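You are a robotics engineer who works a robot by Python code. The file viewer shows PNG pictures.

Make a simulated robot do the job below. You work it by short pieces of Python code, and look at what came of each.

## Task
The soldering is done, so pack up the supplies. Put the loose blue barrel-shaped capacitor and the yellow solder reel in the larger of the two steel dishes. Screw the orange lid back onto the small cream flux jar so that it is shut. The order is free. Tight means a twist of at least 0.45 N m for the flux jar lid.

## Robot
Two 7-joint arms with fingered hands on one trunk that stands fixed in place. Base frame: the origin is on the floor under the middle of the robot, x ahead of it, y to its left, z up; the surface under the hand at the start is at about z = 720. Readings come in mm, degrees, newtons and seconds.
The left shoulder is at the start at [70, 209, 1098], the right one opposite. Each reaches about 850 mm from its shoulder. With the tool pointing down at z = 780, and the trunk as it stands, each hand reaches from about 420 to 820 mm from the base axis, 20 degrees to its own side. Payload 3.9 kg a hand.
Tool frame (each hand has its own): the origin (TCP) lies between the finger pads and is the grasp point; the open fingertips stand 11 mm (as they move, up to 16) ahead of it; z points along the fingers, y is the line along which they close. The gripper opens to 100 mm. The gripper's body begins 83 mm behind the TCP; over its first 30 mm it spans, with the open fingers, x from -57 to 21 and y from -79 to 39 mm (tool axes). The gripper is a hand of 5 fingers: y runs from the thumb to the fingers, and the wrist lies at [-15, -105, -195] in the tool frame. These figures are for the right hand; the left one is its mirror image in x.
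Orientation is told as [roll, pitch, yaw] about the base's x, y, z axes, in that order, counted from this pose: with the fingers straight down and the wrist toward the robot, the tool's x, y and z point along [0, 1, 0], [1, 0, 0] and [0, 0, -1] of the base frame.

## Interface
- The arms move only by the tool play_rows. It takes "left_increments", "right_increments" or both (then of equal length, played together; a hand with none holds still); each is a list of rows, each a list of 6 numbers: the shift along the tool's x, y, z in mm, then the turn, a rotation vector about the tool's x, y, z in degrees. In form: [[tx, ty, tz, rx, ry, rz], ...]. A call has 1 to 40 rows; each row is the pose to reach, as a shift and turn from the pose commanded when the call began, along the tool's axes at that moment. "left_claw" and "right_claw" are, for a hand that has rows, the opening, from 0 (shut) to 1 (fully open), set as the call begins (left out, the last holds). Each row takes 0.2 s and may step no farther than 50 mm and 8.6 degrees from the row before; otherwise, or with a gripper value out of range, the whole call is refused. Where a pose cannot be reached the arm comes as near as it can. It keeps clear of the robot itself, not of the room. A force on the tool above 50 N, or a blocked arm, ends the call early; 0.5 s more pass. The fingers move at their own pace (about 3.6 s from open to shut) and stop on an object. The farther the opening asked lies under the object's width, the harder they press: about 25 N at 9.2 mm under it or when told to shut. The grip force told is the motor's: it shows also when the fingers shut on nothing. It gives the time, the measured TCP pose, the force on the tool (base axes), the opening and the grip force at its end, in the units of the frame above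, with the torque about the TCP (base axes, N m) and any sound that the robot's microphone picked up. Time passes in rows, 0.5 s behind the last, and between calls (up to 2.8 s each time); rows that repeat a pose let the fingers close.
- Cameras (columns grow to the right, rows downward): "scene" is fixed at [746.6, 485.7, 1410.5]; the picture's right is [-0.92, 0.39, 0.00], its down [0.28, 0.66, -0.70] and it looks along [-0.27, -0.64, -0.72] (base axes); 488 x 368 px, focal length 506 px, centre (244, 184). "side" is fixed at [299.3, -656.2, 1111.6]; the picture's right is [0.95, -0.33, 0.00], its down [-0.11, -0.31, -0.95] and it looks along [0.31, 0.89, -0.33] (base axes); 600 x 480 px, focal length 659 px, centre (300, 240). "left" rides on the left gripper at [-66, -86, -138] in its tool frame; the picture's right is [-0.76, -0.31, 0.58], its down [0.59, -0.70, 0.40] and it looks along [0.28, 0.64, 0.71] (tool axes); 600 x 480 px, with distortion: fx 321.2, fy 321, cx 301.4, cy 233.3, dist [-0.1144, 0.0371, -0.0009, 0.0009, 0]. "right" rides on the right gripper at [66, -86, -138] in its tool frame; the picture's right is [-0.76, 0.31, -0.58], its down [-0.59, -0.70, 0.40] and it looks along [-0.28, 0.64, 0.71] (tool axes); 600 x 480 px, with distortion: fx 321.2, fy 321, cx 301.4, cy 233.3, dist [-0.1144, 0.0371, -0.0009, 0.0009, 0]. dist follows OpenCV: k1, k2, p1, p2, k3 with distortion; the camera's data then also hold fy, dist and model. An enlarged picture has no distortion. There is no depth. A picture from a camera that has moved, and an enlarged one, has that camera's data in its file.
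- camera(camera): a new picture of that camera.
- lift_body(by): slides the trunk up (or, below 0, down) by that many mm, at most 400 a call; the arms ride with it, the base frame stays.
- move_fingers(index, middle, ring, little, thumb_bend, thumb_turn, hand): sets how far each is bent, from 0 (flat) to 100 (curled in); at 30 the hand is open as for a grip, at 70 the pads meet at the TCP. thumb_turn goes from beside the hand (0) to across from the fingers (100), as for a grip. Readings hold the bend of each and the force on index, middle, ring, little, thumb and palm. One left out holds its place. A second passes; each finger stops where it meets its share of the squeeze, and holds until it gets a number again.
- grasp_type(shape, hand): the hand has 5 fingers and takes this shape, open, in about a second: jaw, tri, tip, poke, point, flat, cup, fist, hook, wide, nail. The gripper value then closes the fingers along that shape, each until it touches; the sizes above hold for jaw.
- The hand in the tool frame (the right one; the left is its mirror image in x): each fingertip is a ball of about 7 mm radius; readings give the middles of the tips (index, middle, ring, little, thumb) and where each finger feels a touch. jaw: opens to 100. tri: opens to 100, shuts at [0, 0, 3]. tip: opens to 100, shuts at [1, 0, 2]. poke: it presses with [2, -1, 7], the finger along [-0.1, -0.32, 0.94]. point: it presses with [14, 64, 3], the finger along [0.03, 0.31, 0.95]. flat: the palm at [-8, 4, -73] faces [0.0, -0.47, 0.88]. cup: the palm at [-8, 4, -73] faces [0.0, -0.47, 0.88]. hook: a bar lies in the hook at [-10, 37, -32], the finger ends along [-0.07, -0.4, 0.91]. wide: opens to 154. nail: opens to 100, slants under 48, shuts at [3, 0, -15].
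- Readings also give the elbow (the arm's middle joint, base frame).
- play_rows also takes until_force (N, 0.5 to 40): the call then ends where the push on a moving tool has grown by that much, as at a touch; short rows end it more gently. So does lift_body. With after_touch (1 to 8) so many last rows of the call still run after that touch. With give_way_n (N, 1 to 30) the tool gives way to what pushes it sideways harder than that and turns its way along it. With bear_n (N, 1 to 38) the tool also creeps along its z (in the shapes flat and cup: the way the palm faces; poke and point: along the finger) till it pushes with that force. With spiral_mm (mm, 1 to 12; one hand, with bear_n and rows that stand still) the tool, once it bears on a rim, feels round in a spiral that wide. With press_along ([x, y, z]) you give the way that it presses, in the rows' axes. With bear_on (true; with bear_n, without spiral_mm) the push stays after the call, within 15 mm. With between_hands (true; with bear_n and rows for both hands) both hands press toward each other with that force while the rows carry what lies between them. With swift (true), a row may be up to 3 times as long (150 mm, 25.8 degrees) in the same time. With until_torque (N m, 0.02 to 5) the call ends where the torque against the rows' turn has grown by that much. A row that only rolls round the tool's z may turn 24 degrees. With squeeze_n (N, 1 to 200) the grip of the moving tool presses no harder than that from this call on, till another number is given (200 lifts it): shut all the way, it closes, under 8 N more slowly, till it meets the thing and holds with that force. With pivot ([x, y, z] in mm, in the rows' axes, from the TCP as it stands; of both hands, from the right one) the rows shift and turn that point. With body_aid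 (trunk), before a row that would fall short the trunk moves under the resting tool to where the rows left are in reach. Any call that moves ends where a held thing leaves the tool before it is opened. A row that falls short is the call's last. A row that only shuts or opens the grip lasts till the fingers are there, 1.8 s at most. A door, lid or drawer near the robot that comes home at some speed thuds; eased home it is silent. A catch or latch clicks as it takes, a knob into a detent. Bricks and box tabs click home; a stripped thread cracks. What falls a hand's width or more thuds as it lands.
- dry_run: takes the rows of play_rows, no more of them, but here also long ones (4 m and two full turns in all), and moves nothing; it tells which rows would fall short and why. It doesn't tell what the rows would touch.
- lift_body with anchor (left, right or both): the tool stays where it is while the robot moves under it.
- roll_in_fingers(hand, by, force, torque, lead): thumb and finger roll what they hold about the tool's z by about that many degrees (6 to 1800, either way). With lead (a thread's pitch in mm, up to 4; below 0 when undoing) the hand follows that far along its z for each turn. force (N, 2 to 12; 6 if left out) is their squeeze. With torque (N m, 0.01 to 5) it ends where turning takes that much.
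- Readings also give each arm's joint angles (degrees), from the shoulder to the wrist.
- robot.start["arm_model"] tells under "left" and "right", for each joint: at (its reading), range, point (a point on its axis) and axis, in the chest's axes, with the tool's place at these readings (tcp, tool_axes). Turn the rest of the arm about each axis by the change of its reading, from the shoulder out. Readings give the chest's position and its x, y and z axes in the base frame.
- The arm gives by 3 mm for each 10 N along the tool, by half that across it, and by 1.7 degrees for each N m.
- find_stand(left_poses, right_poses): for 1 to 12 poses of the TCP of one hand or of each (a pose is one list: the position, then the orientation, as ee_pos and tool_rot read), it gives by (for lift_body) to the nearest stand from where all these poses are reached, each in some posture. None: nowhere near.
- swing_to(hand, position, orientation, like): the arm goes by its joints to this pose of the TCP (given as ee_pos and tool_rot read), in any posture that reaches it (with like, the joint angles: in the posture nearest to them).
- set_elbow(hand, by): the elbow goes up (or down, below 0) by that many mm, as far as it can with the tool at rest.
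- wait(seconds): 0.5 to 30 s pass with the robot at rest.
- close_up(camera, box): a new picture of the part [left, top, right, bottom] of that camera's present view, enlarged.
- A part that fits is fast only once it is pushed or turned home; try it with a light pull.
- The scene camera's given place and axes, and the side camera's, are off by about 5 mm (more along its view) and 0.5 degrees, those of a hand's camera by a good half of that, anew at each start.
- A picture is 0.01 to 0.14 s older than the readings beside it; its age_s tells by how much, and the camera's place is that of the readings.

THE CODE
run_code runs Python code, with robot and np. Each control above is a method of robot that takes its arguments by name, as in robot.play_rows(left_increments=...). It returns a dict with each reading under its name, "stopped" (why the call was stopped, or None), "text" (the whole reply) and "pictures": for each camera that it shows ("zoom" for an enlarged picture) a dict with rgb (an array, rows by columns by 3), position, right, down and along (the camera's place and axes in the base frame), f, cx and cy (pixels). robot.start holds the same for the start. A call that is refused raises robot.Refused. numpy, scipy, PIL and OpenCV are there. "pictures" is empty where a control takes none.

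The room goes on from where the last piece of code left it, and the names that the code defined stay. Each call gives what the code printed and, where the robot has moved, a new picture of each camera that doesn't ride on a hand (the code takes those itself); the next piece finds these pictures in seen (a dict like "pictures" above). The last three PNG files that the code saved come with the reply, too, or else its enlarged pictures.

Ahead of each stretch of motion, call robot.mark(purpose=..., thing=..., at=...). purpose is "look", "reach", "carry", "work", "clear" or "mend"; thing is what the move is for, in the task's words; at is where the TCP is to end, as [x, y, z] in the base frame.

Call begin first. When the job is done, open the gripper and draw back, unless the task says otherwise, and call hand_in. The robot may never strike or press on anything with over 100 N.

Request:
begin()

```text
The code runs in /workdir/runs/start0.
time_s: 0.0
left_ee_pos: [548.0, 250.3, 1013.3]
left_tool_rot: [0.0, 0.0, 1.6]
left_wrist_force: [0.6, -0.2, -0.2]
left_wrist_torque: [0.0, 0.01, -0.01]
left_finger_gap: 99.8
left_grip_force: 0.0
left_shape: jaw
left_bend: [30.0, 30.0, 30.0, 30.0, 30.0, 98.0]
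left_finger forces: [0.0, 0.0, 0.1, 0.0, 0.0, 0.0]
left_fingertips: [[-6.5, 55.4, 0.2], [11.3, 56.8, 3.7], [28.2, 57.8, 0.0], [43.6, 54.7, -21.5], [-0.2, -57.8, 2.5]]
left_joint angles: [169.6, 2.1, -7.9, 114.3, 16.2, -21.5, -10.3]
left_elbow: [149.2, 223.9, 1373.9]
right_ee_pos: [561.8, -161.6, 1007.9]
right_tool_rot: [0.1, 0.0, 1.6]
right_wrist_force: [0.1, 0.1, 0.8]
right_wrist_torque: [0.01, 0.01, 0.01]
right_finger_gap: 99.7
right_grip_force: 0.0
right_shape: jaw
right_bend: [30.0, 30.0, 30.0, 30.0, 30.0, 98.0]
right_finger forces: [0.0, 0.1, 0.0, 0.0, 0.0, 0.1]
right_fingertips: [[5.8, 54.6, 0.1], [-10.8, 56.8, 4.5], [-27.6, 57.0, 0.1], [-43.2, 53.1, -20.4], [0.1, -58.3, 3.1]]
right_joint angles: [154.2, 37.4, 31.0, 111.8, 86.1, 51.2, -136.0]
right_elbow: [197.1, -371.2, 1301.0]
trunk travel left (down, up): [-740.0, 100.0]
chest position: [0.1, -0.9, 1098.5]
chest axes: [[1.0, 0.0, 0.0], [0.0, 1.0, 0.0], [0.0, 0.0, 1.0]]
at 0 s; pictures: scene, side
```

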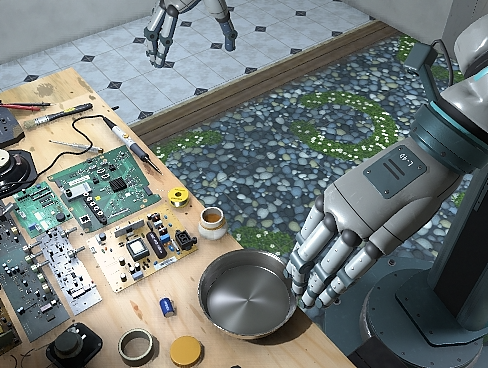

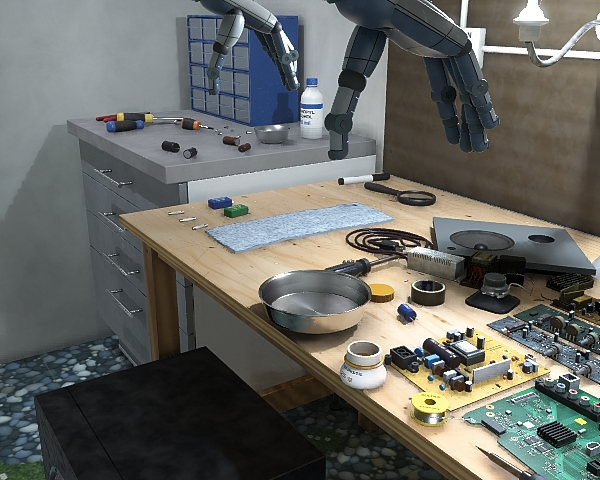

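```python
from PIL import Image
import cv2, json
S=robot.start
print(S.keys())
for k,p in S['pictures'].items():
    print(k,{a:b for a,b in p.items() if a!='rgb'})
print(json.dumps(S['arm_model'],default=str))
def save(p,name):
    Image.fromarray(np.asarray(p['rgb']).astype(np.uint8)).save(name)
z1=robot.close_up(camera='scene',box=[100,170,320,368]); 
print(z1['text'])
z1=z1['pictures']['zoom']; save(z1,'z1.png')
print({a:b for a,b in z1.items() if a!='rgb'}, z1['rgb'].shape)
z2=robot.close_up(camera='side',box=[240,250,480,440])['pictures']['zoom']; save(z2,'z2.png')
print({a:b for a,b in z2.items() if a!='rgb'}, z2['rgb'].shape)
```

```text
dict_keys(['stopped', 'text', 'time_s', 'left_ee_pos', 'left_tool_rot', 'left_wrist_force', 'left_wrist_torque', 'left_finger_gap', 'left_grip_force', 'left_shape', 'left_bend', 'left_finger forces', 'left_fingertips', 'left_joint angles', 'left_elbow', 'right_ee_pos', 'right_tool_rot', 'right_wrist_force', 'right_wrist_torque', 'right_finger_gap', 'right_grip_force', 'right_shape', 'right_bend', 'right_finger forces', 'right_fingertips', 'right_joint angles', 'right_elbow', 'trunk travel left (down, up)', 'chest position', 'chest axes', 'pictures', 'arm_model'])
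scene {'position': array([ 746.6,  485.7, 1410.5]), 'right': array([-0.9213,  0.3889,  0.    ]), 'down': array([ 0.2784,  0.6596, -0.6982]), 'along': array([-0.2715, -0.6432, -0.7159]), 'f': 505.5, 'cx': 244.0, 'cy': 184.0, 'age_s': 0.085}
right {'position': array([ 473.6,  -96.1, 1146.1]), 'right': array([ 0.3281, -0.748 ,  0.5769]), 'down': array([-0.6868, -0.6081, -0.398 ]), 'along': array([ 0.6486, -0.2657, -0.7133]), 'f': 321.2, 'cx': 301.4, 'cy': 233.3, 'fy': 321.0, 'dist': array([-0.1144,  0.0371, -0.0009,  0.0009,  0.    ]), 'model': 'radial', 'age_s': 0.037}
left {'position': array([ 461.8,  181.3, 1150.4]), 'right': array([-0.2858, -0.7648, -0.5774]), 'down': array([-0.7201,  0.5689, -0.3972]), 'along': array([ 0.6323,  0.3023, -0.7134]), 'f': 321.2, 'cx': 301.4, 'cy': 233.3, 'fy': 321.0, 'dist': array([-0.1144,  0.0371, -0.0009,  0.0009,  0.    ]), 'model': 'radial', 'age_s': 0.026}
side {'position': array([ 299.3, -656.2, 1111.6]), 'right': array([ 0.9451, -0.3268,  0.    ]), 'down': array([-0.1064, -0.3077, -0.9455]), 'along': array([ 0.309 ,  0.8936, -0.3255]), 'f': 659.4, 'cx': 300.0, 'cy': 240.0, 'age_s': 0.057}
{"left": {"at": [169.6, 2.05, -7.87, 114.28, 16.18, -21.55, -10.27], "range": [[-66.0, 170.0], [-23.0, 147.0], [-147.0, 147.0], [2.0, 144.0], [-164.0, 164.0], [-164.0, 164.0], [-172.0, 172.0]], "point": [[70.0, 139.5, 0.0], [70.0, 208.7, 0.0], [85.6, 211.8, 85.0], [150.9, 223.1, 277.8], [255.3, 237.6, 240.5], [441.5, 262.8, 109.5], [474.6, 263.7, 65.6]], "axis": [[0.0, -1.0, 0.0], [-0.9836, 0.0, 0.1806], [-0.1804, -0.0358, -0.9829], [-0.141, 0.99, -0.0102], [-0.8131, -0.1099, 0.5717], [-0.1531, -0.8568, 0.4924], [-0.6016, -0.0173, 0.7986]], "slides": [false, false, false, false, false, false, false], "tcp": [547.1, 250.8, -85.4], "tool_axes": [[-0.0289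, 0.9996, -0.0001], [0.9996, 0.0289, 0.0001], [0.0001, -0.0001, -1.0]]}, "right": {"at": [154.18, 37.36, 31.02, 111.76, 86.05, 51.18, -136.03], "range": [[-66.0, 170.0], [-23.0, 147.0], [-147.0, 147.0], [2.0, 144.0], [-164.0, 164.0], [-164.0, 164.0], [-172.0, 172.0]], "point": [[70.0, -139.5, 0.0], [70.0, -208.7, 0.0], [99.9, -261.2, 61.8], [196.7, -371.4, 203.4], [293.2, -318.4, 184.4], [456.9, -179.8, 104.1], [490.0, -178.8, 60.2]], "axis": [[0.0, -1.0, 0.0], [0.9002, 0.0, -0.4355], [0.3461, -0.6069, 0.7155], [-0.2374, 0.6812, 0.6926], [0.7147, 0.6053, -0.3504], [-0.1967, 0.6179, -0.7613], [0.6017, 0.0172, -0.7986]], "slides": [false, false, false, false, false, false, false], "tcp": [561.7, -161.8, -90.8], "tool_axes": [[-0.0285, 0.9996, 0.0], [0.9996, 0.0285, 0.0001], [0.0001, 0.0, -1.0]]}}
1.86 times; it has an f, cx and cy of its own
{'position': array([ 746.6,  485.7, 1410.5]), 'right': array([-0.9213,  0.3889,  0.    ]), 'down': array([ 0.2784,  0.6596, -0.6982]), 'along': array([-0.2715, -0.6432, -0.7159]), 'f': 939.6, 'cx': 307.2, 'cy': 26.0, 'age_s': 0.085} (368, 488, 3)
{'position': array([ 299.3, -656.2, 1111.6]), 'right': array([ 0.9451, -0.3268,  0.    ]), 'down': array([-0.1064, -0.3077, -0.9455]), 'along': array([ 0.309 ,  0.8936, -0.3255]), 'f': 1648.5, 'cx': 150.0, 'cy': -22.5, 'age_s': 0.057} (480, 600, 3)
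at 0 s; pictures: z1.png, z2.png
```

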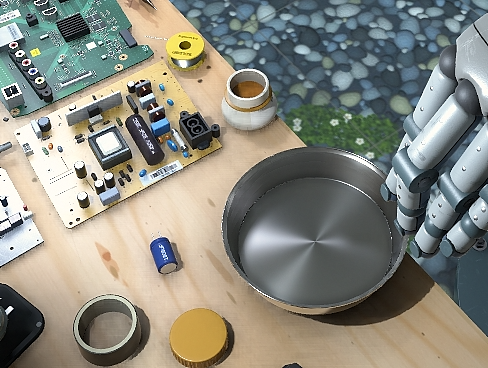

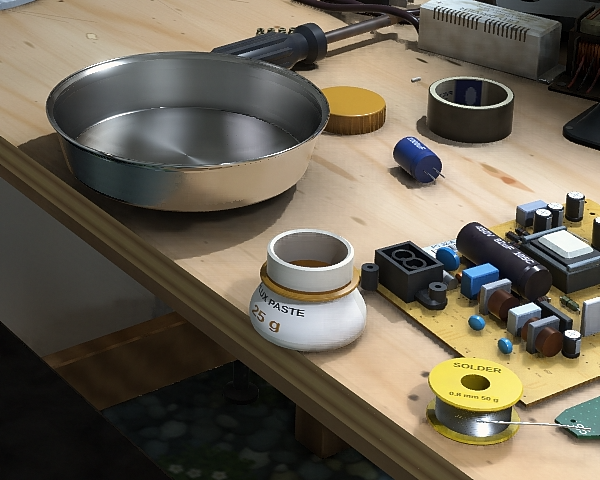

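```python
L0=robot.camera(camera='left')['pictures']['left']; save(L0,'L0.png')
R0=robot.camera(camera='right')['pictures']['right']; save(R0,'R0.png')
print({a:b for a,b in L0.items() if a!='rgb'})
print({a:b for a,b in R0.items() if a!='rgb'})
```

```text
{'position': array([ 461.8,  181.3, 1150.4]), 'right': array([-0.2858, -0.7648, -0.5774]), 'down': array([-0.7201,  0.5689, -0.3972]), 'along': array([ 0.6323,  0.3023, -0.7134]), 'f': 321.2, 'cx': 301.4, 'cy': 233.3, 'fy': 321.0, 'dist': array([-0.1144,  0.0371, -0.0009,  0.0009,  0.    ]), 'model': 'radial', 'age_s': 0.026}
{'position': array([ 473.6,  -96.1, 1146.1]), 'right': array([ 0.3281, -0.748 ,  0.5769]), 'down': array([-0.6868, -0.6081, -0.398 ]), 'along': array([ 0.6486, -0.2657, -0.7133]), 'f': 321.2, 'cx': 301.4, 'cy': 233.3, 'fy': 321.0, 'dist': array([-0.1144,  0.0371, -0.0009,  0.0009,  0.    ]), 'model': 'radial', 'age_s': 0.037}
at 0 s; pictures: L0.png, R0.png
```

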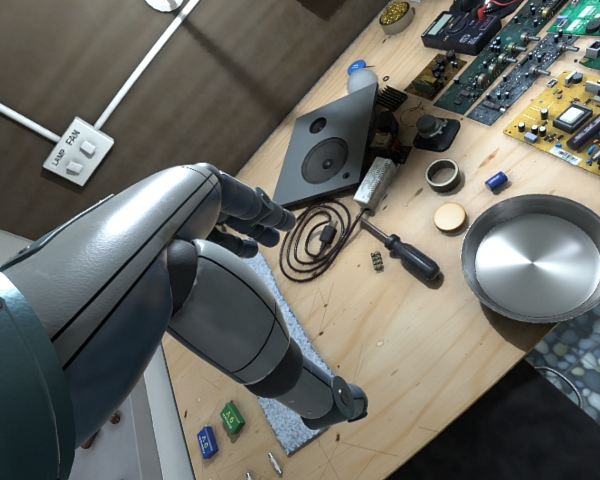

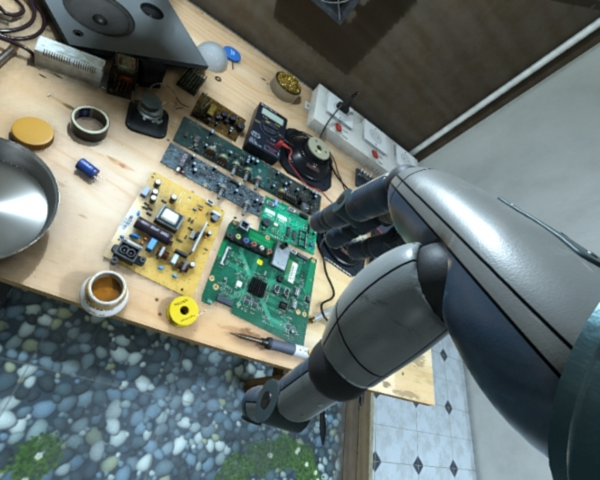

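```python
def zoom(cam,box,name=None):
    p=robot.close_up(camera=cam,box=[int(b) for b in box])['pictures']['zoom']
    if name: save(p,name)
    return p
def ray(p,u,v):
    fy=p.get('fy',p['f'])
    if 'dist' in p and p['dist'] is not None and np.any(np.asarray(p['dist'])!=0):
        K=np.array([[p['f'],0,p['cx']],[0,fy,p['cy']],[0,0,1.]])
        x,y=cv2.undistortPoints(np.array([[[u,v]]],float),K,np.asarray(p['dist'],float))[0,0]
    else:
        x,y=(u-p['cx'])/p['f'],(v-p['cy'])/fy
    d=np.asarray(p['along'])+x*np.asarray(p['right'])+y*np.asarray(p['down'])
    return np.asarray(p['position'],float),d/np.linalg.norm(d)
def onz(p,u,v,z):
    o,d=ray(p,u,v); return o+d*(z-o[2])/d[2]
def proj(p,X):
    X=np.atleast_2d(np.asarray(X,float))-p['position']
    x=X@p['right']/(X@p['along']); y=X@p['down']/(X@p['along'])
    if 'dist' in p and p['dist'] is not None:
        k1,k2,p1,p2,k3=p['dist']; r=x*x+y*y; s=1+k1*r+k2*r*r+k3*r**3
        x,y=x*s+2*p1*x*y+p2*(r+2*x*x), y*s+p1*(r+2*y*y)+2*p2*x*y
    return np.c_[x*p['f']+p['cx'],y*p.get('fy',p['f'])+p['cy']]
def tri(*obs):
    A=np.zeros((3,3));b=np.zeros(3);rs=[]
    for p,u,v in obs:
        o,d=ray(p,u,v);M=np.eye(3)-np.outer(d,d);A+=M;b+=M@o;rs.append((o,M))
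    X=np.linalg.solve(A,b)
    return X,[round(float(np.linalg.norm(M@(X-o))),1) for o,M in rs]
np.set_printoptions(precision=1,suppress=True)
jS=zoom('scene',[158,177,242,247],'a.png')
jD=zoom('side',[330,330,460,434],'b.png')
jR=zoom('right',[70,245,210,345],'c.png')
for p in (jS,jD,jR): print({a:b for a,b in p.items() if a!='rgb'})
```

```text
{'position': array([ 746.6,  485.7, 1410.5]), 'right': array([-0.9,  0.4,  0. ]), 'down': array([ 0.3,  0.7, -0.7]), 'along': array([-0.3, -0.6, -0.7]), 'f': 2657.7, 'cx': 475.3, 'cy': 36.8, 'age_s': 0.085}
{'position': array([ 299.3, -656.2, 1111.6]), 'right': array([ 0.9, -0.3,  0. ]), 'down': array([-0.1, -0.3, -0.9]), 'along': array([ 0.3,  0.9, -0.3]), 'f': 3043.4, 'cx': -138.5, 'cy': -415.4, 'age_s': 0.057}
{'position': array([ 473.6,  -96.1, 1146.1]), 'right': array([ 0.3, -0.7,  0.6]), 'down': array([-0.7, -0.6, -0.4]), 'along': array([ 0.6, -0.3, -0.7]), 'f': 1238.0, 'cx': 955.6, 'cy': -14.6, 'age_s': 0.037}
at 0 s; pictures: a.png, b.png, c.png
```

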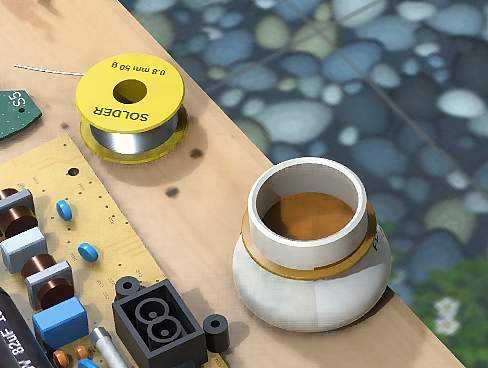

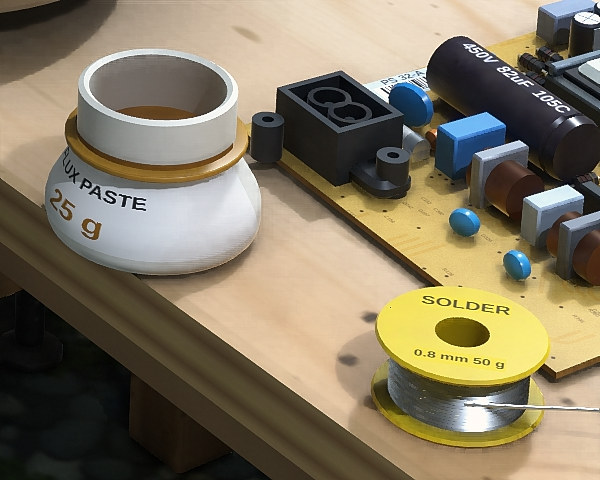

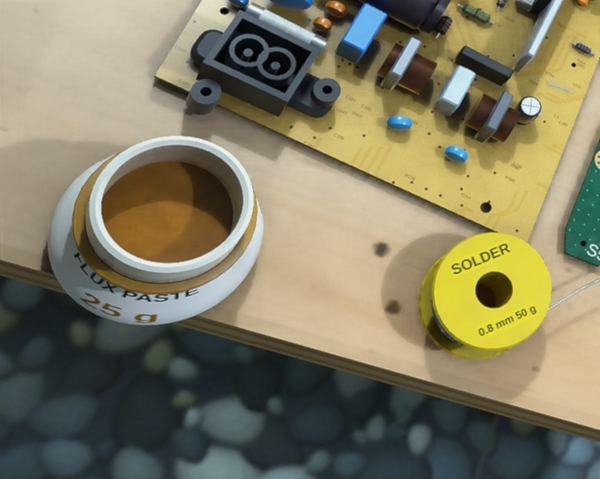

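```python
lS=zoom('scene',[130,292,230,368],'a.png')
lD=zoom('side',[350,260,450,340],'b.png')
lR=zoom('right',[0,95,120,191],'c.png')
lL=zoom('left',[415,150,525,240])
for p in (lS,lD,lR,lL): print({a:b for a,b in p.items() if a!='rgb'})
```

```text
{'position': array([ 746.6,  485.7, 1410.5]), 'right': array([-0.9,  0.4,  0. ]), 'down': array([ 0.3,  0.7, -0.7]), 'along': array([-0.3, -0.6, -0.7]), 'f': 2447.9, 'cx': 553.9, 'cy': -522.9, 'age_s': 0.085}
{'position': array([ 299.3, -656.2, 1111.6]), 'right': array([ 0.9, -0.3,  0. ]), 'down': array([-0.1, -0.3, -0.9]), 'along': array([ 0.3,  0.9, -0.3]), 'f': 3956.4, 'cx': -300.0, 'cy': -120.0, 'age_s': 0.057}
{'position': array([ 473.6,  -96.1, 1146.1]), 'right': array([ 0.3, -0.7,  0.6]), 'down': array([-0.7, -0.6, -0.4]), 'along': array([ 0.6, -0.3, -0.7]), 'f': 1359.5, 'cx': 1398.1, 'cy': 651.8, 'age_s': 0.037}
{'position': array([ 461.8,  181.3, 1150.4]), 'right': array([-0.3, -0.8, -0.6]), 'down': array([-0.7,  0.6, -0.4]), 'along': array([ 0.6,  0.3, -0.7]), 'f': 1590.0, 'cx': -569.9, 'cy': 439.1, 'age_s': 0.026}
at 0 s; pictures: a.png, b.png, c.png
```

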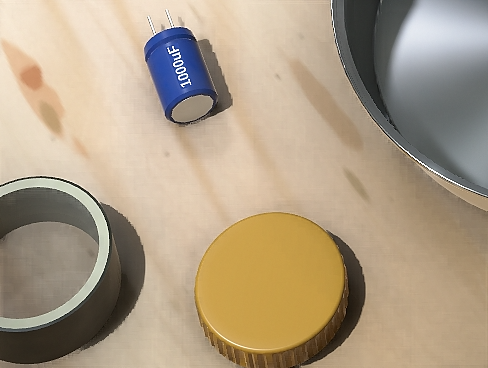

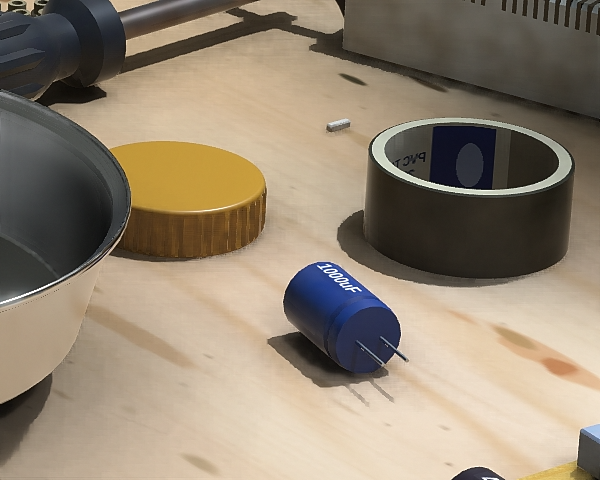

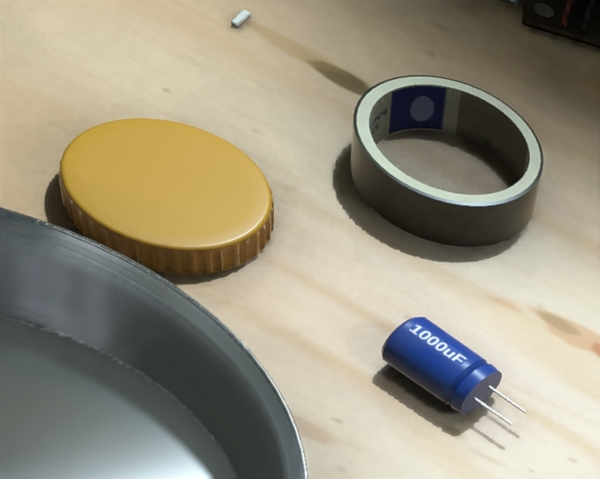

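```python
save(lL,'a.png')
d2=zoom('side',[150,90,330,190],'b.png')
dL=zoom('left',[440,180,600,340],'c.png')
```

```text
at 0 s; pictures: a.png, b.png, c.png
```

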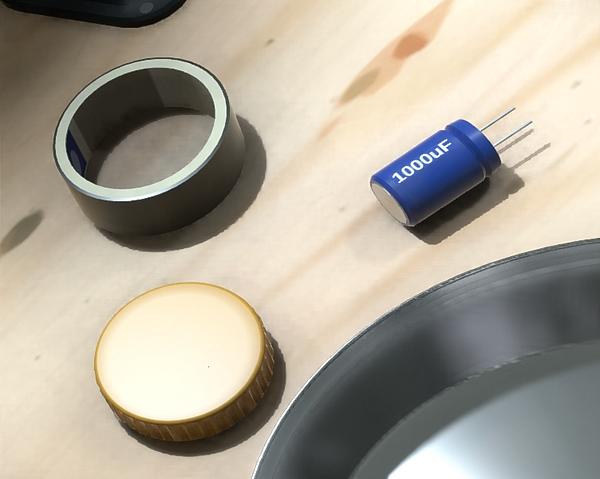

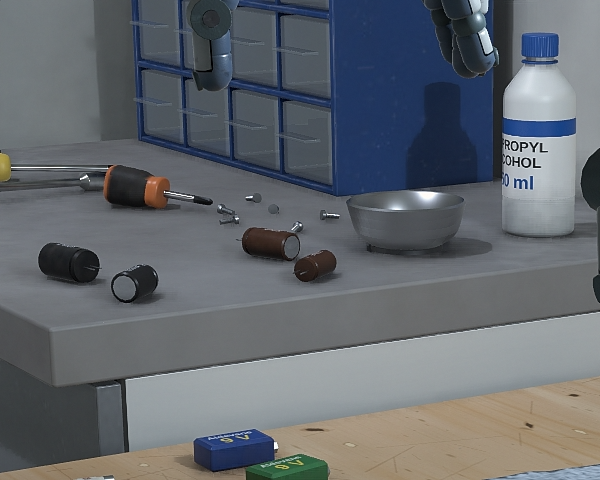

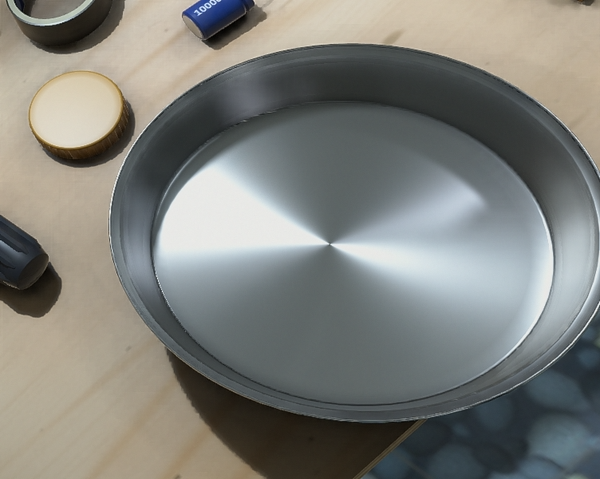

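```python
pts={
'reel':[(jS,129.5,91.5),(jD,462.5,332),(jR,493.5,290)],
'jar':[(jS,309,199.5),(jD,158,85.5),(jR,169.5,207)],
'lid':[(lS,270,281),(lD,180,176),(lR,167,183),(lL,181,352)],
'tape':[(lD,471.5,156),(lR,449,139),(lL,142,127.5)],
'lead1':[(lS,149,17),(lD,407.5,361),(lR,525,411),(lL,515,108.5)],
'lead2':[(lS,167,10),(lD,385,366),(lR,511,423),(lL,532,122)],
'hole':[(jS,73,172),(jR,486,207)],
'k1':[(jS,172,192),(jD,364,317),(jR,381,249)],
'k2':[(jS,197,155),(jD,348,359),(jR,393,308)],
'dishc':[(z1,316,241),(z2,185,155),(dL,330,244)],
'post1':[(jS,216,324),(jD,267,118),(jR,205,91)],
'post2':[(jS,128,286),(jD,393,153),(jR,326,90)],
'fuse':[(lD,338,125),(lR,240.5,18)],
}
for k,o in pts.items(): print(k,*tri(*o))
```

```text
reel [ 614.5 -148.1  734.8] [4.6, 1.6, 3.2]
jar [579.7 -59.3 756.2] [4.6, 2.3, 3.1]
lid [696.6 142.4 729. ] [4.1, 2.9, 2.4, 0.4]
tape [759.8 110.4 739.1] [1.3, 1.5, 1.4]
lead1 [704.3  40.5 725.8] [4.0, 1.6, 3.2, 1.1]
lead2 [698.4  40.3 725.7] [4.1, 1.7, 3.2, 1.2]
hole [ 640.9 -132.6  719.2] [3.8, 3.8]
k1 [ 611.5 -112.4  717.8] [4.0, 0.8, 4.0]
k2 [ 598.6 -126.4  717.4] [4.9, 1.7, 3.8]
dishc [581.3 104.5 731.4] [3.4, 1.1, 2.5]
post1 [619.4 -41.8 731.2] [4.5, 1.7, 3.5]
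post2 [640.7 -68.1 731.3] [4.5, 1.9, 3.3]
fuse [759.9 175.9 722.8] [0.1, 0.1]
at 0 s; pictures: none, as the robot has not moved
```

```python
from scipy.optimize import least_squares
from scipy.spatial.transform import Rotation as Rot
def camname(p):
    for n,q in (('scene',S['pictures']['scene']),('side',S['pictures']['side']),('left',L0),('right',R0)):
        if np.linalg.norm(p['position']-q['position'])<1: return n
names=['scene','side','left','right']
def corr(p,c):
    q=dict(p); B=np.c_[p['right'],p['down'],p['along']]
    q['position']=p['position']+B@c[:3]
    B2=B@Rot.from_rotvec(np.radians(c[3:])).as_matrix()
    q['right'],q['down'],q['along']=B2.T
    return q
pts.pop('dishc',None)
pts['dishc']=[(z1,316,241),(dL,330,244)]
keys=list(pts)
def res(x):
    C=x[:24].reshape(4,6);P=x[24:].reshape(-1,3);r=[]
    for i,n in enumerate(names):
        s=np.array([3,3,6,.3,.3,.3])*(1 if i<2 else .55)
        r+=list(C[i]/s)
    for k,X in zip(keys,P):
        for p,u,v in pts[k]:
            q=corr(p,C[names.index(camname(p))]); r+=list((proj(q,X)[0]-[u,v])/1.5)
        if k in('k1','k2'): r.append((X[2]-720)/2)
    return np.array(r)
x0=np.r_[np.zeros(24),np.concatenate([tri(*pts[k])[0] for k in keys])]
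sol=least_squares(res,x0)
CAL=dict(zip(names,sol.x[:24].reshape(4,6)))
np.set_printoptions(precision=2)
print(CAL, sol.cost)
for k,X in zip(keys,sol.x[24:].reshape(-1,3)): print(k,X)
def C_(p,n=None): return corr(p,CAL[n or camname(p)])
P=dict(zip(keys,sol.x[24:].reshape(-1,3)))
from PIL import ImageDraw
def circ(c,r,z=None,n=72):
    t=np.linspace(0,2*np.pi,n+1); return np.c_[c[0]+r*np.cos(t),c[1]+r*np.sin(t),np.full(n+1,c[2] if z is None else z)]
def overlay(p,curves,name,sc=2):
    im=Image.fromarray(p['rgb'].astype(np.uint8)); im=im.resize((im.width*sc,im.height*sc),Image.LANCZOS); d=ImageDraw.Draw(im)
    for c in curves:
        uv=proj(p,c)*sc
        for u,v in uv: d.ellipse([u-1,v-1,u+1,v+1],fill=(255,0,0))
    im.save(name)
def size(p,X,px): return px*((X-p['position'])@p['along'])/p['f']
print('jar neck',size(C_(jS),P['jar'],117),'body',size(C_(jS),P['jar']-[0,0,25],159),'reel',size(C_(jS),P['reel'],109),'lid',size(C_(lS),P['lid'],151))
cv=[circ(P['jar'],19.5),circ(P['jar'],27,730),circ(P['jar'],22.5,744),circ(P['reel'],19),circ(P['reel'],19,720)]
overlay(C_(jD),cv,'a.png');overlay(C_(jS),cv,'b.png');overlay(C_(jR),cv,'c.png')
```

```text
{'scene': array([-1.54, -1.47,  5.93,  0.14, -0.26, -0.15]), 'side': array([ 0.43, -0.89, -1.36, -0.14, -0.17, -0.49]), 'left': array([-0.4 , -0.54, -4.51,  0.09,  0.05,  0.05]), 'right': array([-1.14, -0.47, -0.28, -0.06, -0.1 ,  0.07])} 18.482448256003618
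reel [ 615.3  -148.89  736.18]
jar [580.08 -60.54 757.76]
lid [695.33 140.03 731.34]
tape [757.38 109.1  741.32]
lead1 [703.37  38.63 728.11]
lead2 [697.53  38.38 727.9 ]
hole [ 641.7  -132.6   722.84]
k1 [ 611.86 -113.38  719.34]
k2 [ 599.37 -127.45  719.02]
post1 [619.58 -43.11 733.01]
post2 [641.  -69.1 733.1]
fuse [759.2  177.88 721.91]
dishc [581.48 100.71 733.42]
jar neck 37.77366555624768 body 52.40157164756937 reel 37.778740669942586 lid 44.18747308836527
at 0 s; pictures: a.png, b.png, c.png
```

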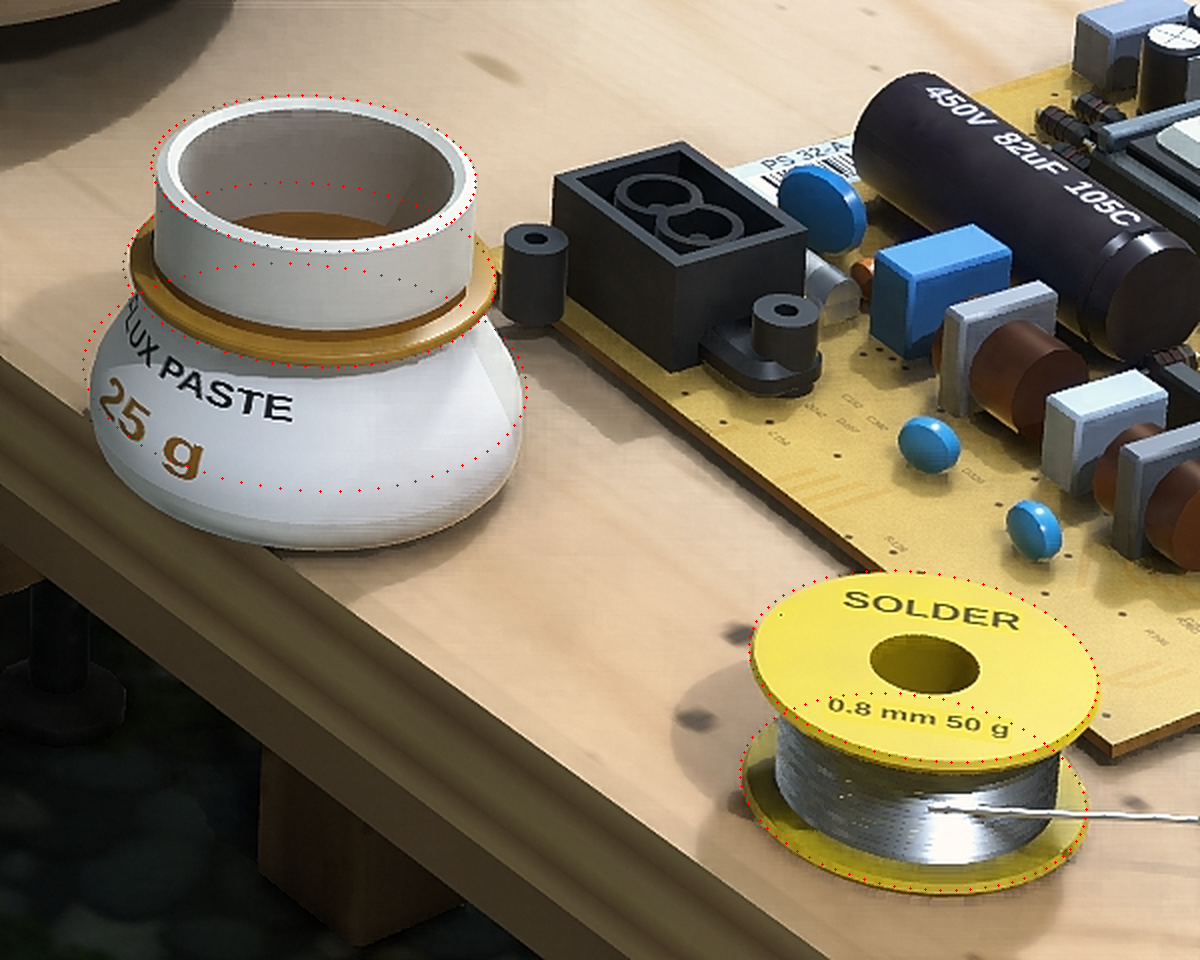

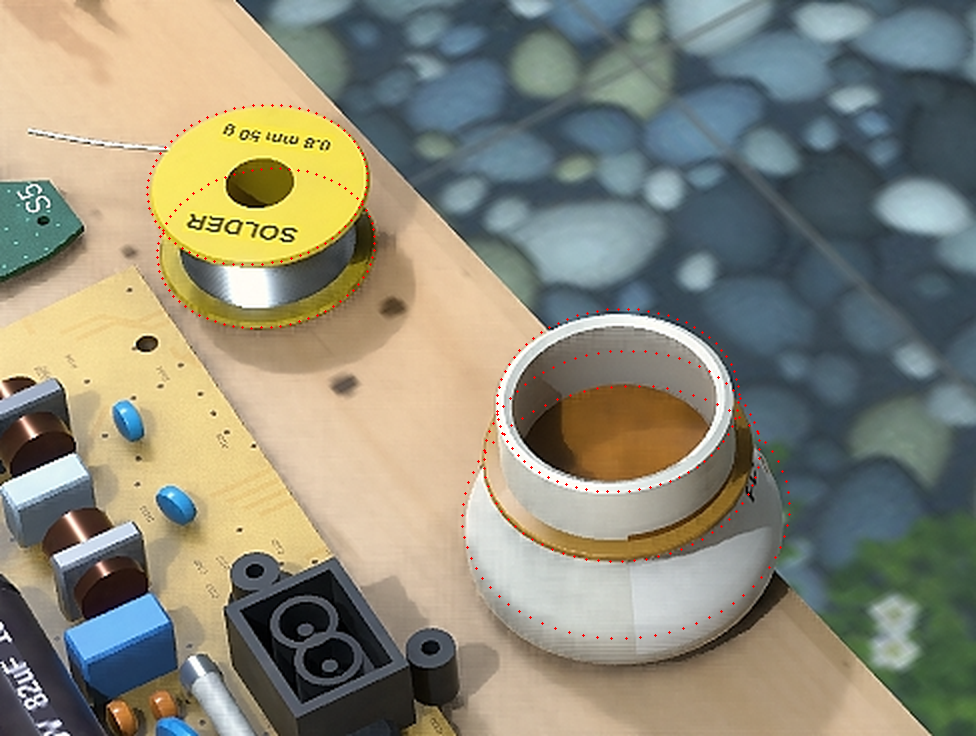

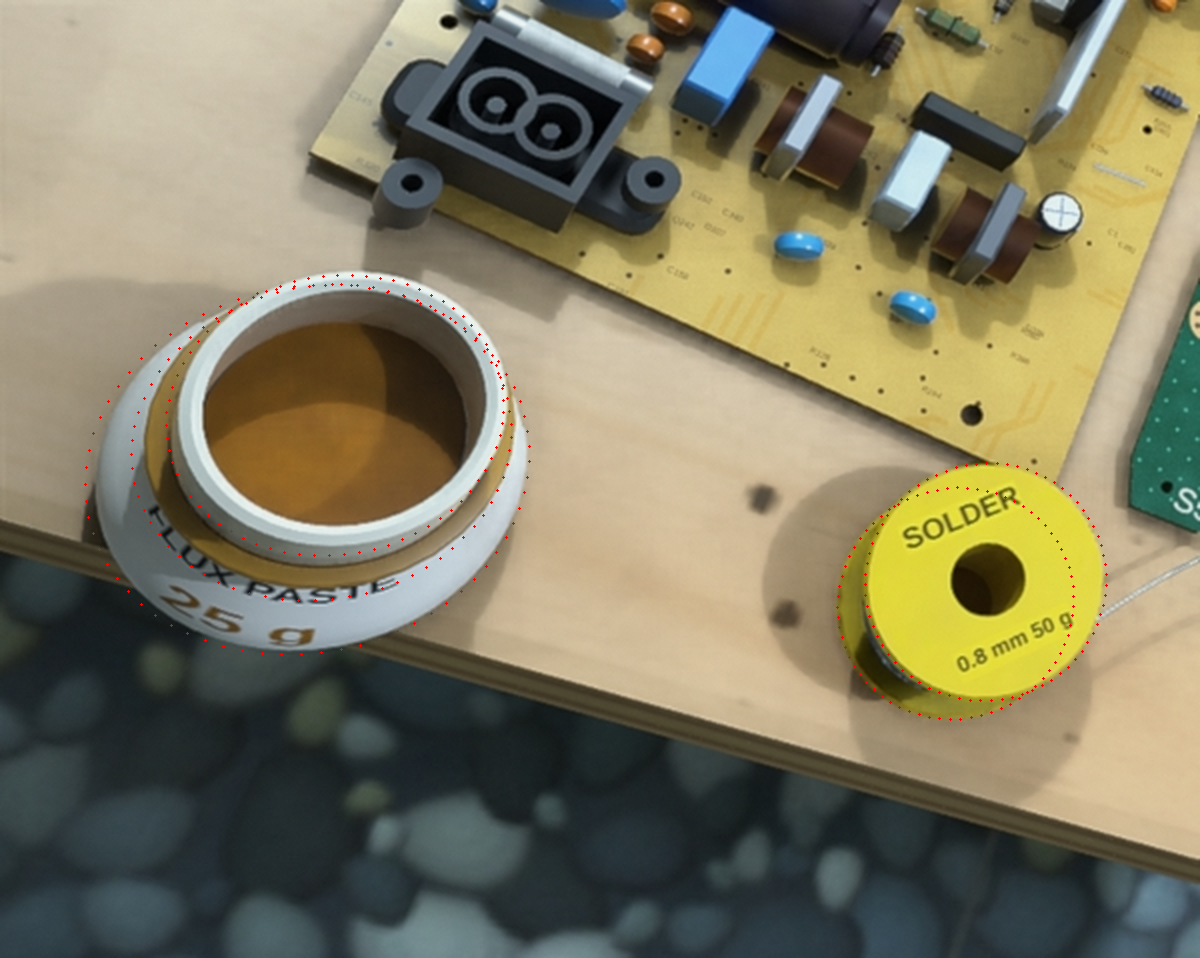

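```python
def ortho(p,z,x0=480,x1=830,y0=-260,y1=240,s=2.2,name='o.png',extra=[]):
    W=int((y1-y0)*s);H=int((x1-x0)*s)
    yy,xx=np.meshgrid(y1-np.arange(W)/s,x1-np.arange(H)/s)
    uv=proj(p,np.c_[xx.ravel(),yy.ravel(),np.full(xx.size,z)]).reshape(H,W,2).astype(np.float32)-0.5
    im=Image.fromarray(cv2.remap(p['rgb'].astype(np.uint8),uv[...,0],uv[...,1],cv2.INTER_CUBIC)); d=ImageDraw.Draw(im)
    st=50 if x1-x0>200 else 20
    for x in range(int(np.ceil(x0/st))*st,x1,st): d.line([0,(x1-x)*s,W,(x1-x)*s],fill=(0,255,255),width=1); d.text((2,(x1-x)*s),str(x),fill=(255,0,0))
    for y in range(int(np.ceil(y0/st))*st,y1,st): d.line([(y1-y)*s,0,(y1-y)*s,H],fill=(0,255,255),width=1); d.text(((y1-y)*s+2,2),str(y),fill=(255,0,0))
    for c in extra:
        for X in np.atleast_2d(c): u,v=(y1-X[1])*s,(x1-X[0])*s; d.ellipse([u-1,v-1,u+1,v+1],fill=(255,0,0))
    im.save(name)
bigR=zoom('right',[0,100,330,364])
ortho(C_(bigR),720,name='a.png')
bigS=zoom('scene',[60,150,350,368])
ortho(C_(bigS),720,name='b.png')
print('edge',onz(C_(jR),0,259,720),onz(C_(jR),599,430,720),onz(C_(jS),118,0,720),onz(C_(jS),466,367,720),onz(C_(jD),0,179,720),onz(C_(jD),415,479,720))
# dish rim
obs=[(dL,[(108,232),(350,43),(385,422),(200,370),(170,105),(550,112),(520,388)]),(z2,[(46,105),(329,110),(185,51),(190,168),(100,152),(280,154)]),(z1,[(222,222),(312,147),(318,310),(250,282)])]
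def rr(x):
    return [np.linalg.norm(onz(C_(p),u,v,x[2])[:2]-x[:2])-x[3] for p,l in obs for u,v in l]
s=least_squares(rr,[580,100,760,80]);print('dish',s.x,s.fun); DISH=s.x
obs=[(dL,[(153,250),(330,100),(553,260),(370,403),(210,350),(520,175),(210,138)])]
for z in (722,726,730,733):
    s=least_squares(lambda x:rr([x[0],x[1],z,x[2]]),[580,100,60]);print(z,s.x,onz(C_(dL),330,244,z),onz(C_(z1),316,241,z))
print('cap end', tri((C_(lS),192,108),(C_(lL),390,202)))
print('cap lead end', tri((C_(lD),369,340),(C_(lR),481,393)))
print(onz(C_(lS),192,108,728),onz(C_(lL),390,202,728))
overlay(C_(z2),[circ(DISH,DISH[3])],'c.png')
```

```text
edge [555.95 -33.72 720.  ] [ 600.55 -206.1   720.  ] [ 601.94 -210.02  720.  ] [548.25  -5.34 720.  ] [552.44 -29.43 720.  ] [ 591.47 -173.75  720.  ]
dish [581.22 100.35 761.05  75.23] [ 0.56  0.64 -0.99 -1.43  0.1  -0.57 -0.75  0.86 -0.9   1.82  2.3   0.12
 -0.09  0.   -0.79  0.97 -1.85]
722 [585.64  97.75  64.85] [584.84  98.55 722.  ] [578.59  94.52 722.  ]
726 [584.47  98.51  64.25] [583.68  99.3  726.  ] [579.57  96.77 726.  ]
730 [583.3   99.27  63.65] [582.52 100.06 730.  ] [580.55  99.02 730.  ]
733 [582.43  99.84  63.2 ] [581.64 100.62 733.  ] [581.28 100.71 733.  ]
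cap end (array([700.09,  75.57, 728.78]), [0.0, 0.0])
cap lead end (array([699.49,  49.61, 728.76]), [0.0, 0.0])
[700.06  75.05 728.  ] [700.5   75.42 728.  ]
at 0 s; pictures: a.png, b.png, c.png
```

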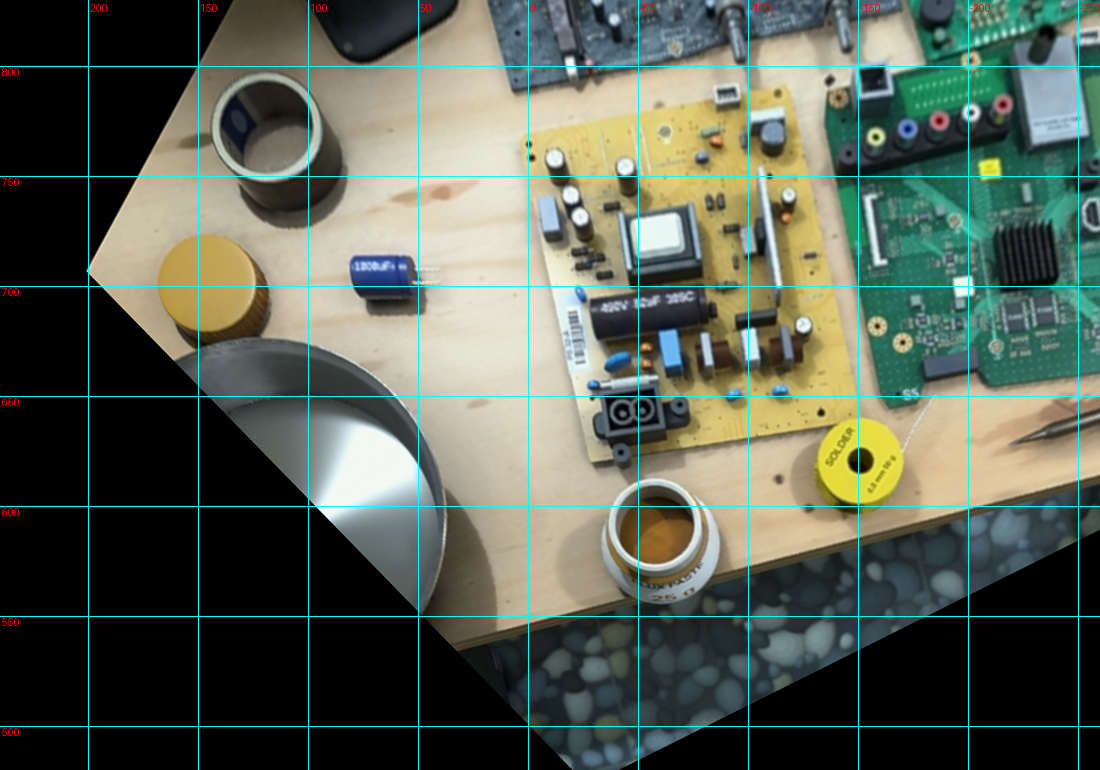

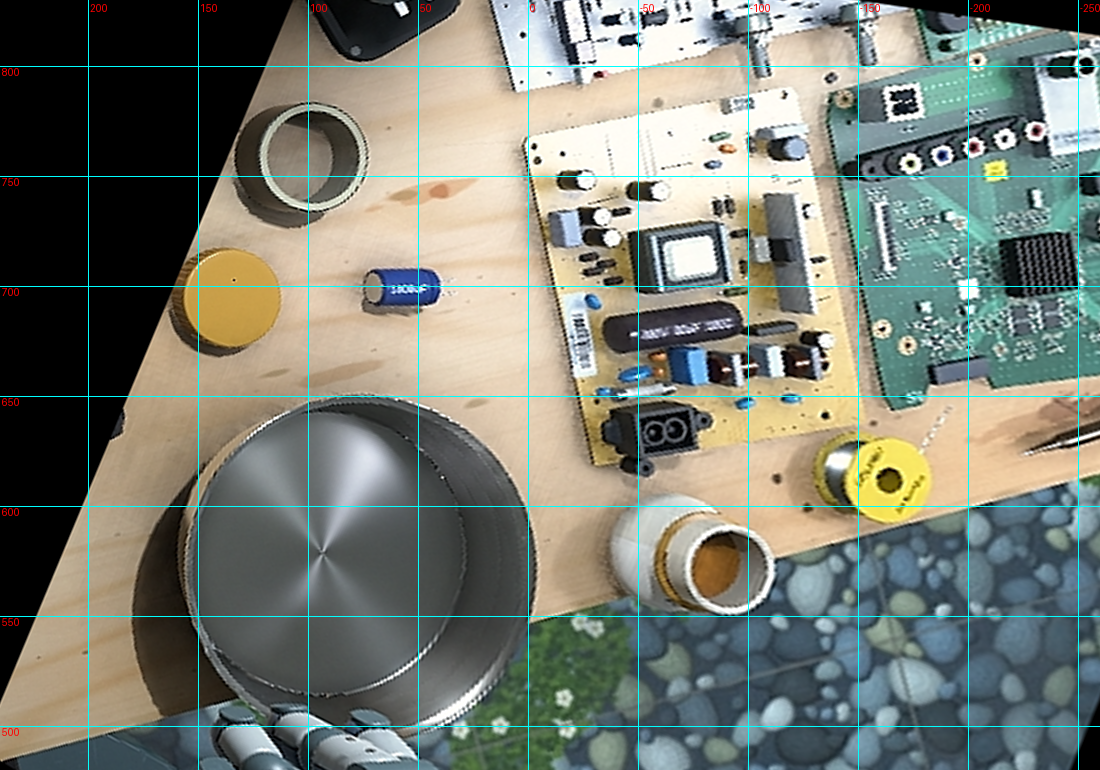

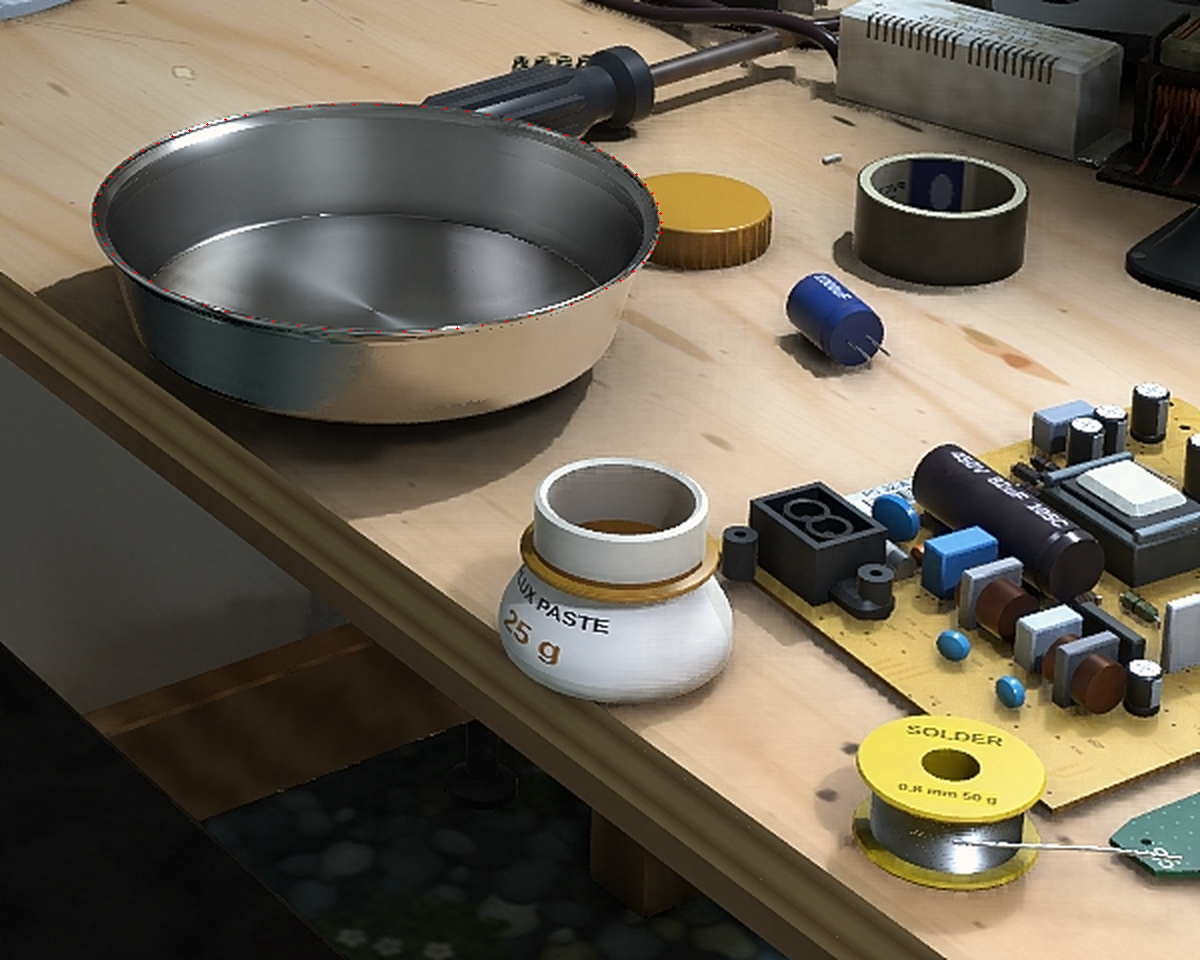

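```python
from scipy.spatial.transform import Slerp
R0m=np.array([[0,1,0],[1,0,0],[0,0,-1.]]).T
def RM(rpy): return Rot.from_euler('xyz',rpy,degrees=True).as_matrix()@R0m
def RPY(R): return Rot.from_matrix(R@R0m.T).as_euler('xyz',degrees=True)
def Rv(ax,deg): ax=np.asarray(ax,float); return Rot.from_rotvec(ax/np.linalg.norm(ax)*np.radians(deg)).as_matrix()
def Rz(a): return Rv([0,0,1],a)
CMD={h:(np.array(S[h+'_ee_pos'],float),RM(S[h+'_tool_rot'])) for h in('left','right')}
def rows(h,poses):
    p0,Rr=CMD[h]
    return [[float(v) for v in np.r_[Rr.T@(np.asarray(p)-p0),np.degrees(Rot.from_matrix(Rr.T@R).as_rotvec())]] for p,R in poses]
JAR=np.array([580.1,-60.5,758]);REEL=np.array([615.3,-148.9,736.3]);LID=np.array([695.3,140,732]);CAP=np.array([699.8,62.5,728.6])
def Rhold(head,pitch,roll=0):
    z=np.array([np.cos(np.radians(head))*np.cos(np.radians(pitch)),np.sin(np.radians(head))*np.cos(np.radians(pitch)),-np.sin(np.radians(pitch))])
    y=np.array([-np.sin(np.radians(head)),np.cos(np.radians(head)),0]);x=np.cross(y,z)
    return np.c_[x,y,z]@Rz(roll)
print(Rhold(15,20),RPY(Rhold(15,20)))
def dr(h,poses):
    r=robot.dry_run(**{h+'_increments':rows(h,poses)}); print(r['text']); return r
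r=dr('right',[(REEL+[0,0,60],RM([0,0,80])),(REEL,RM([0,0,80])),(REEL+[0,0,80],RM([0,0,80])),([581,85,810],RM([0,0,90])),([581,85,740],RM([0,0,90])),([581,85,810],RM([0,0,90])),([500,-80,760],Rhold(15,20)),([575,-61,735],Rhold(15,20))])
print({k:v for k,v in r.items() if k not in('text',)})
for y0 in (60,90,120,150):
    print('---',y0)
    ps=[(JAR+[0,0,40],RM([0,0,y0/2])),(JAR,RM([0,0,y0]))]+[(JAR,RM([0,0,y])) for y in range(y0-15,-179,-15)]
    print([round(RPY(R)[2]) for p,R in ps])
    dr('left',ps)
bigL=zoom('left',[330,110,600,326])
ortho(C_(bigL),720,x0=540,x1=830,y0=0,y1=330,s=3,name='a.png')
```

```text
[[-0.33 -0.26  0.91]
 [-0.09  0.97  0.24]
 [-0.94  0.   -0.34]] [-70.   0. 105.]
right hand would fall short: row 1, 2, 3, 4, 5, 6, 7 (row 1: joint 7 at its end (1 is at the shoulder); short by 141.0 mm and 50.0 degrees; another posture of the arm reaches the last pose; with body_aid the robot looks for a place from which the rows are in reach)
right fingertips at the last pose, as now bent (base frame): [[559.0, -9.0, 729.0], [567.0, -5.0, 743.0], [569.0, -4.0, 761.0], [556.0, -12.0, 782.0], [593.0, -117.0, 734.0]]
{'stopped': None, 'right hand would fall short': 'row 1, 2, 3, 4, 5, 6, 7 (row 1: joint 7 at its end (1 is at the shoulder); short by 141.0 mm and 50.0 degrees; another posture of the arm reaches the last pose; with body_aid the robot looks for a place from which the rows are in reach)', 'right fingertips at the last pose, as now bent (base frame)': [[559.0, -9.0, 729.0], [567.0, -5.0, 743.0], [569.0, -4.0, 761.0], [556.0, -12.0, 782.0], [593.0, -117.0, 734.0]], 'pictures': {}}
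--- 60
[30, 60, 45, 30, 15, 0, -15, -30, -45, -60, -75, -90, -105, -120, -135, -150, -165]
left hand would fall short: row 1, 2, 15, 16, 17 (row 1: the arm would meet the robot's body; short by 266.0 mm and 20.0 degrees; no clear posture reaches the last pose from here; it does with the tool turned by [-15.0, -26.0, 0.0] degrees about the base axes; with body_aid the robot looks for a place from which the rows are in reach)
left fingertips at the last pose, as now bent (base frame): [[525.0, -68.0, 758.0], [527.0, -85.0, 754.0], [531.0, -102.0, 758.0], [539.0, -116.0, 779.0], [636.0, -45.0, 755.0]]
--- 90
[45, 90, 75, 60, 45, 30, 15, 0, -15, -30, -45, -60, -75, -90, -105, -120, -135, -150, -165]
left hand would fall short: row 1, 2, 3, 4, 5, 17, 18, 19 (row 1: the arm would meet the robot's body; short by 284.0 mm and 32.0 degrees; no clear posture reaches the last pose from here; it does with the tool turned by [-15.0, -26.0, 0.0] degrees about the base axes; with body_aid the robot looks for a place from which the rows are in reach)
left fingertips at the last pose, as now bent (base frame): [[525.0, -68.0, 758.0], [527.0, -85.0, 754.0], [531.0, -102.0, 758.0], [539.0, -116.0, 779.0], [636.0, -45.0, 755.0]]
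--- 120
[60, 120, 105, 90, 75, 60, 45, 30, 15, 0, -15, -30, -45, -60, -75, -90, -105, -120, -135, -150, -165]
left hand would fall short: row 1, 2, 3, 4, 5, 6, 7, 19, 20, 21 (row 1: the arm would meet the robot's body; short by 296.0 mm and 46.0 degrees; no clear posture reaches the last pose from here; it does with the tool turned by [-15.0, -26.0, 0.0] degrees about the base axes; with body_aid the robot looks for a place from which the rows are in reach)
left fingertips at the last pose, as now bent (base frame): [[525.0, -68.0, 758.0], [527.0, -85.0, 754.0], [531.0, -102.0, 758.0], [539.0, -116.0, 779.0], [636.0, -45.0, 755.0]]
--- 150
[75, 150, 135, 120, 105, 90, 75, 60, 45, 30, 15, 0, -15, -30, -45, -60, -75, -90, -105, -120, -135, -150, -165]
left hand would fall short: row 1, 2, 3, 4, 5, 6, 7, 8, 9, 21, 22, 23 (row 1: the arm would meet the robot's body; short by 305.0 mm and 59.0 degrees; no clear posture reaches the last pose from here; it does with the tool turned by [-15.0, -26.0, 0.0] degrees about the base axes; with body_aid the robot looks for a place from which the rows are in reach)
left fingertips at the last pose, as now bent (base frame): [[525.0, -68.0, 758.0], [527.0, -85.0, 754.0], [531.0, -102.0, 758.0], [539.0, -116.0, 779.0], [636.0, -45.0, 755.0]]
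at 0 s; pictures: scene, side, a.png
```

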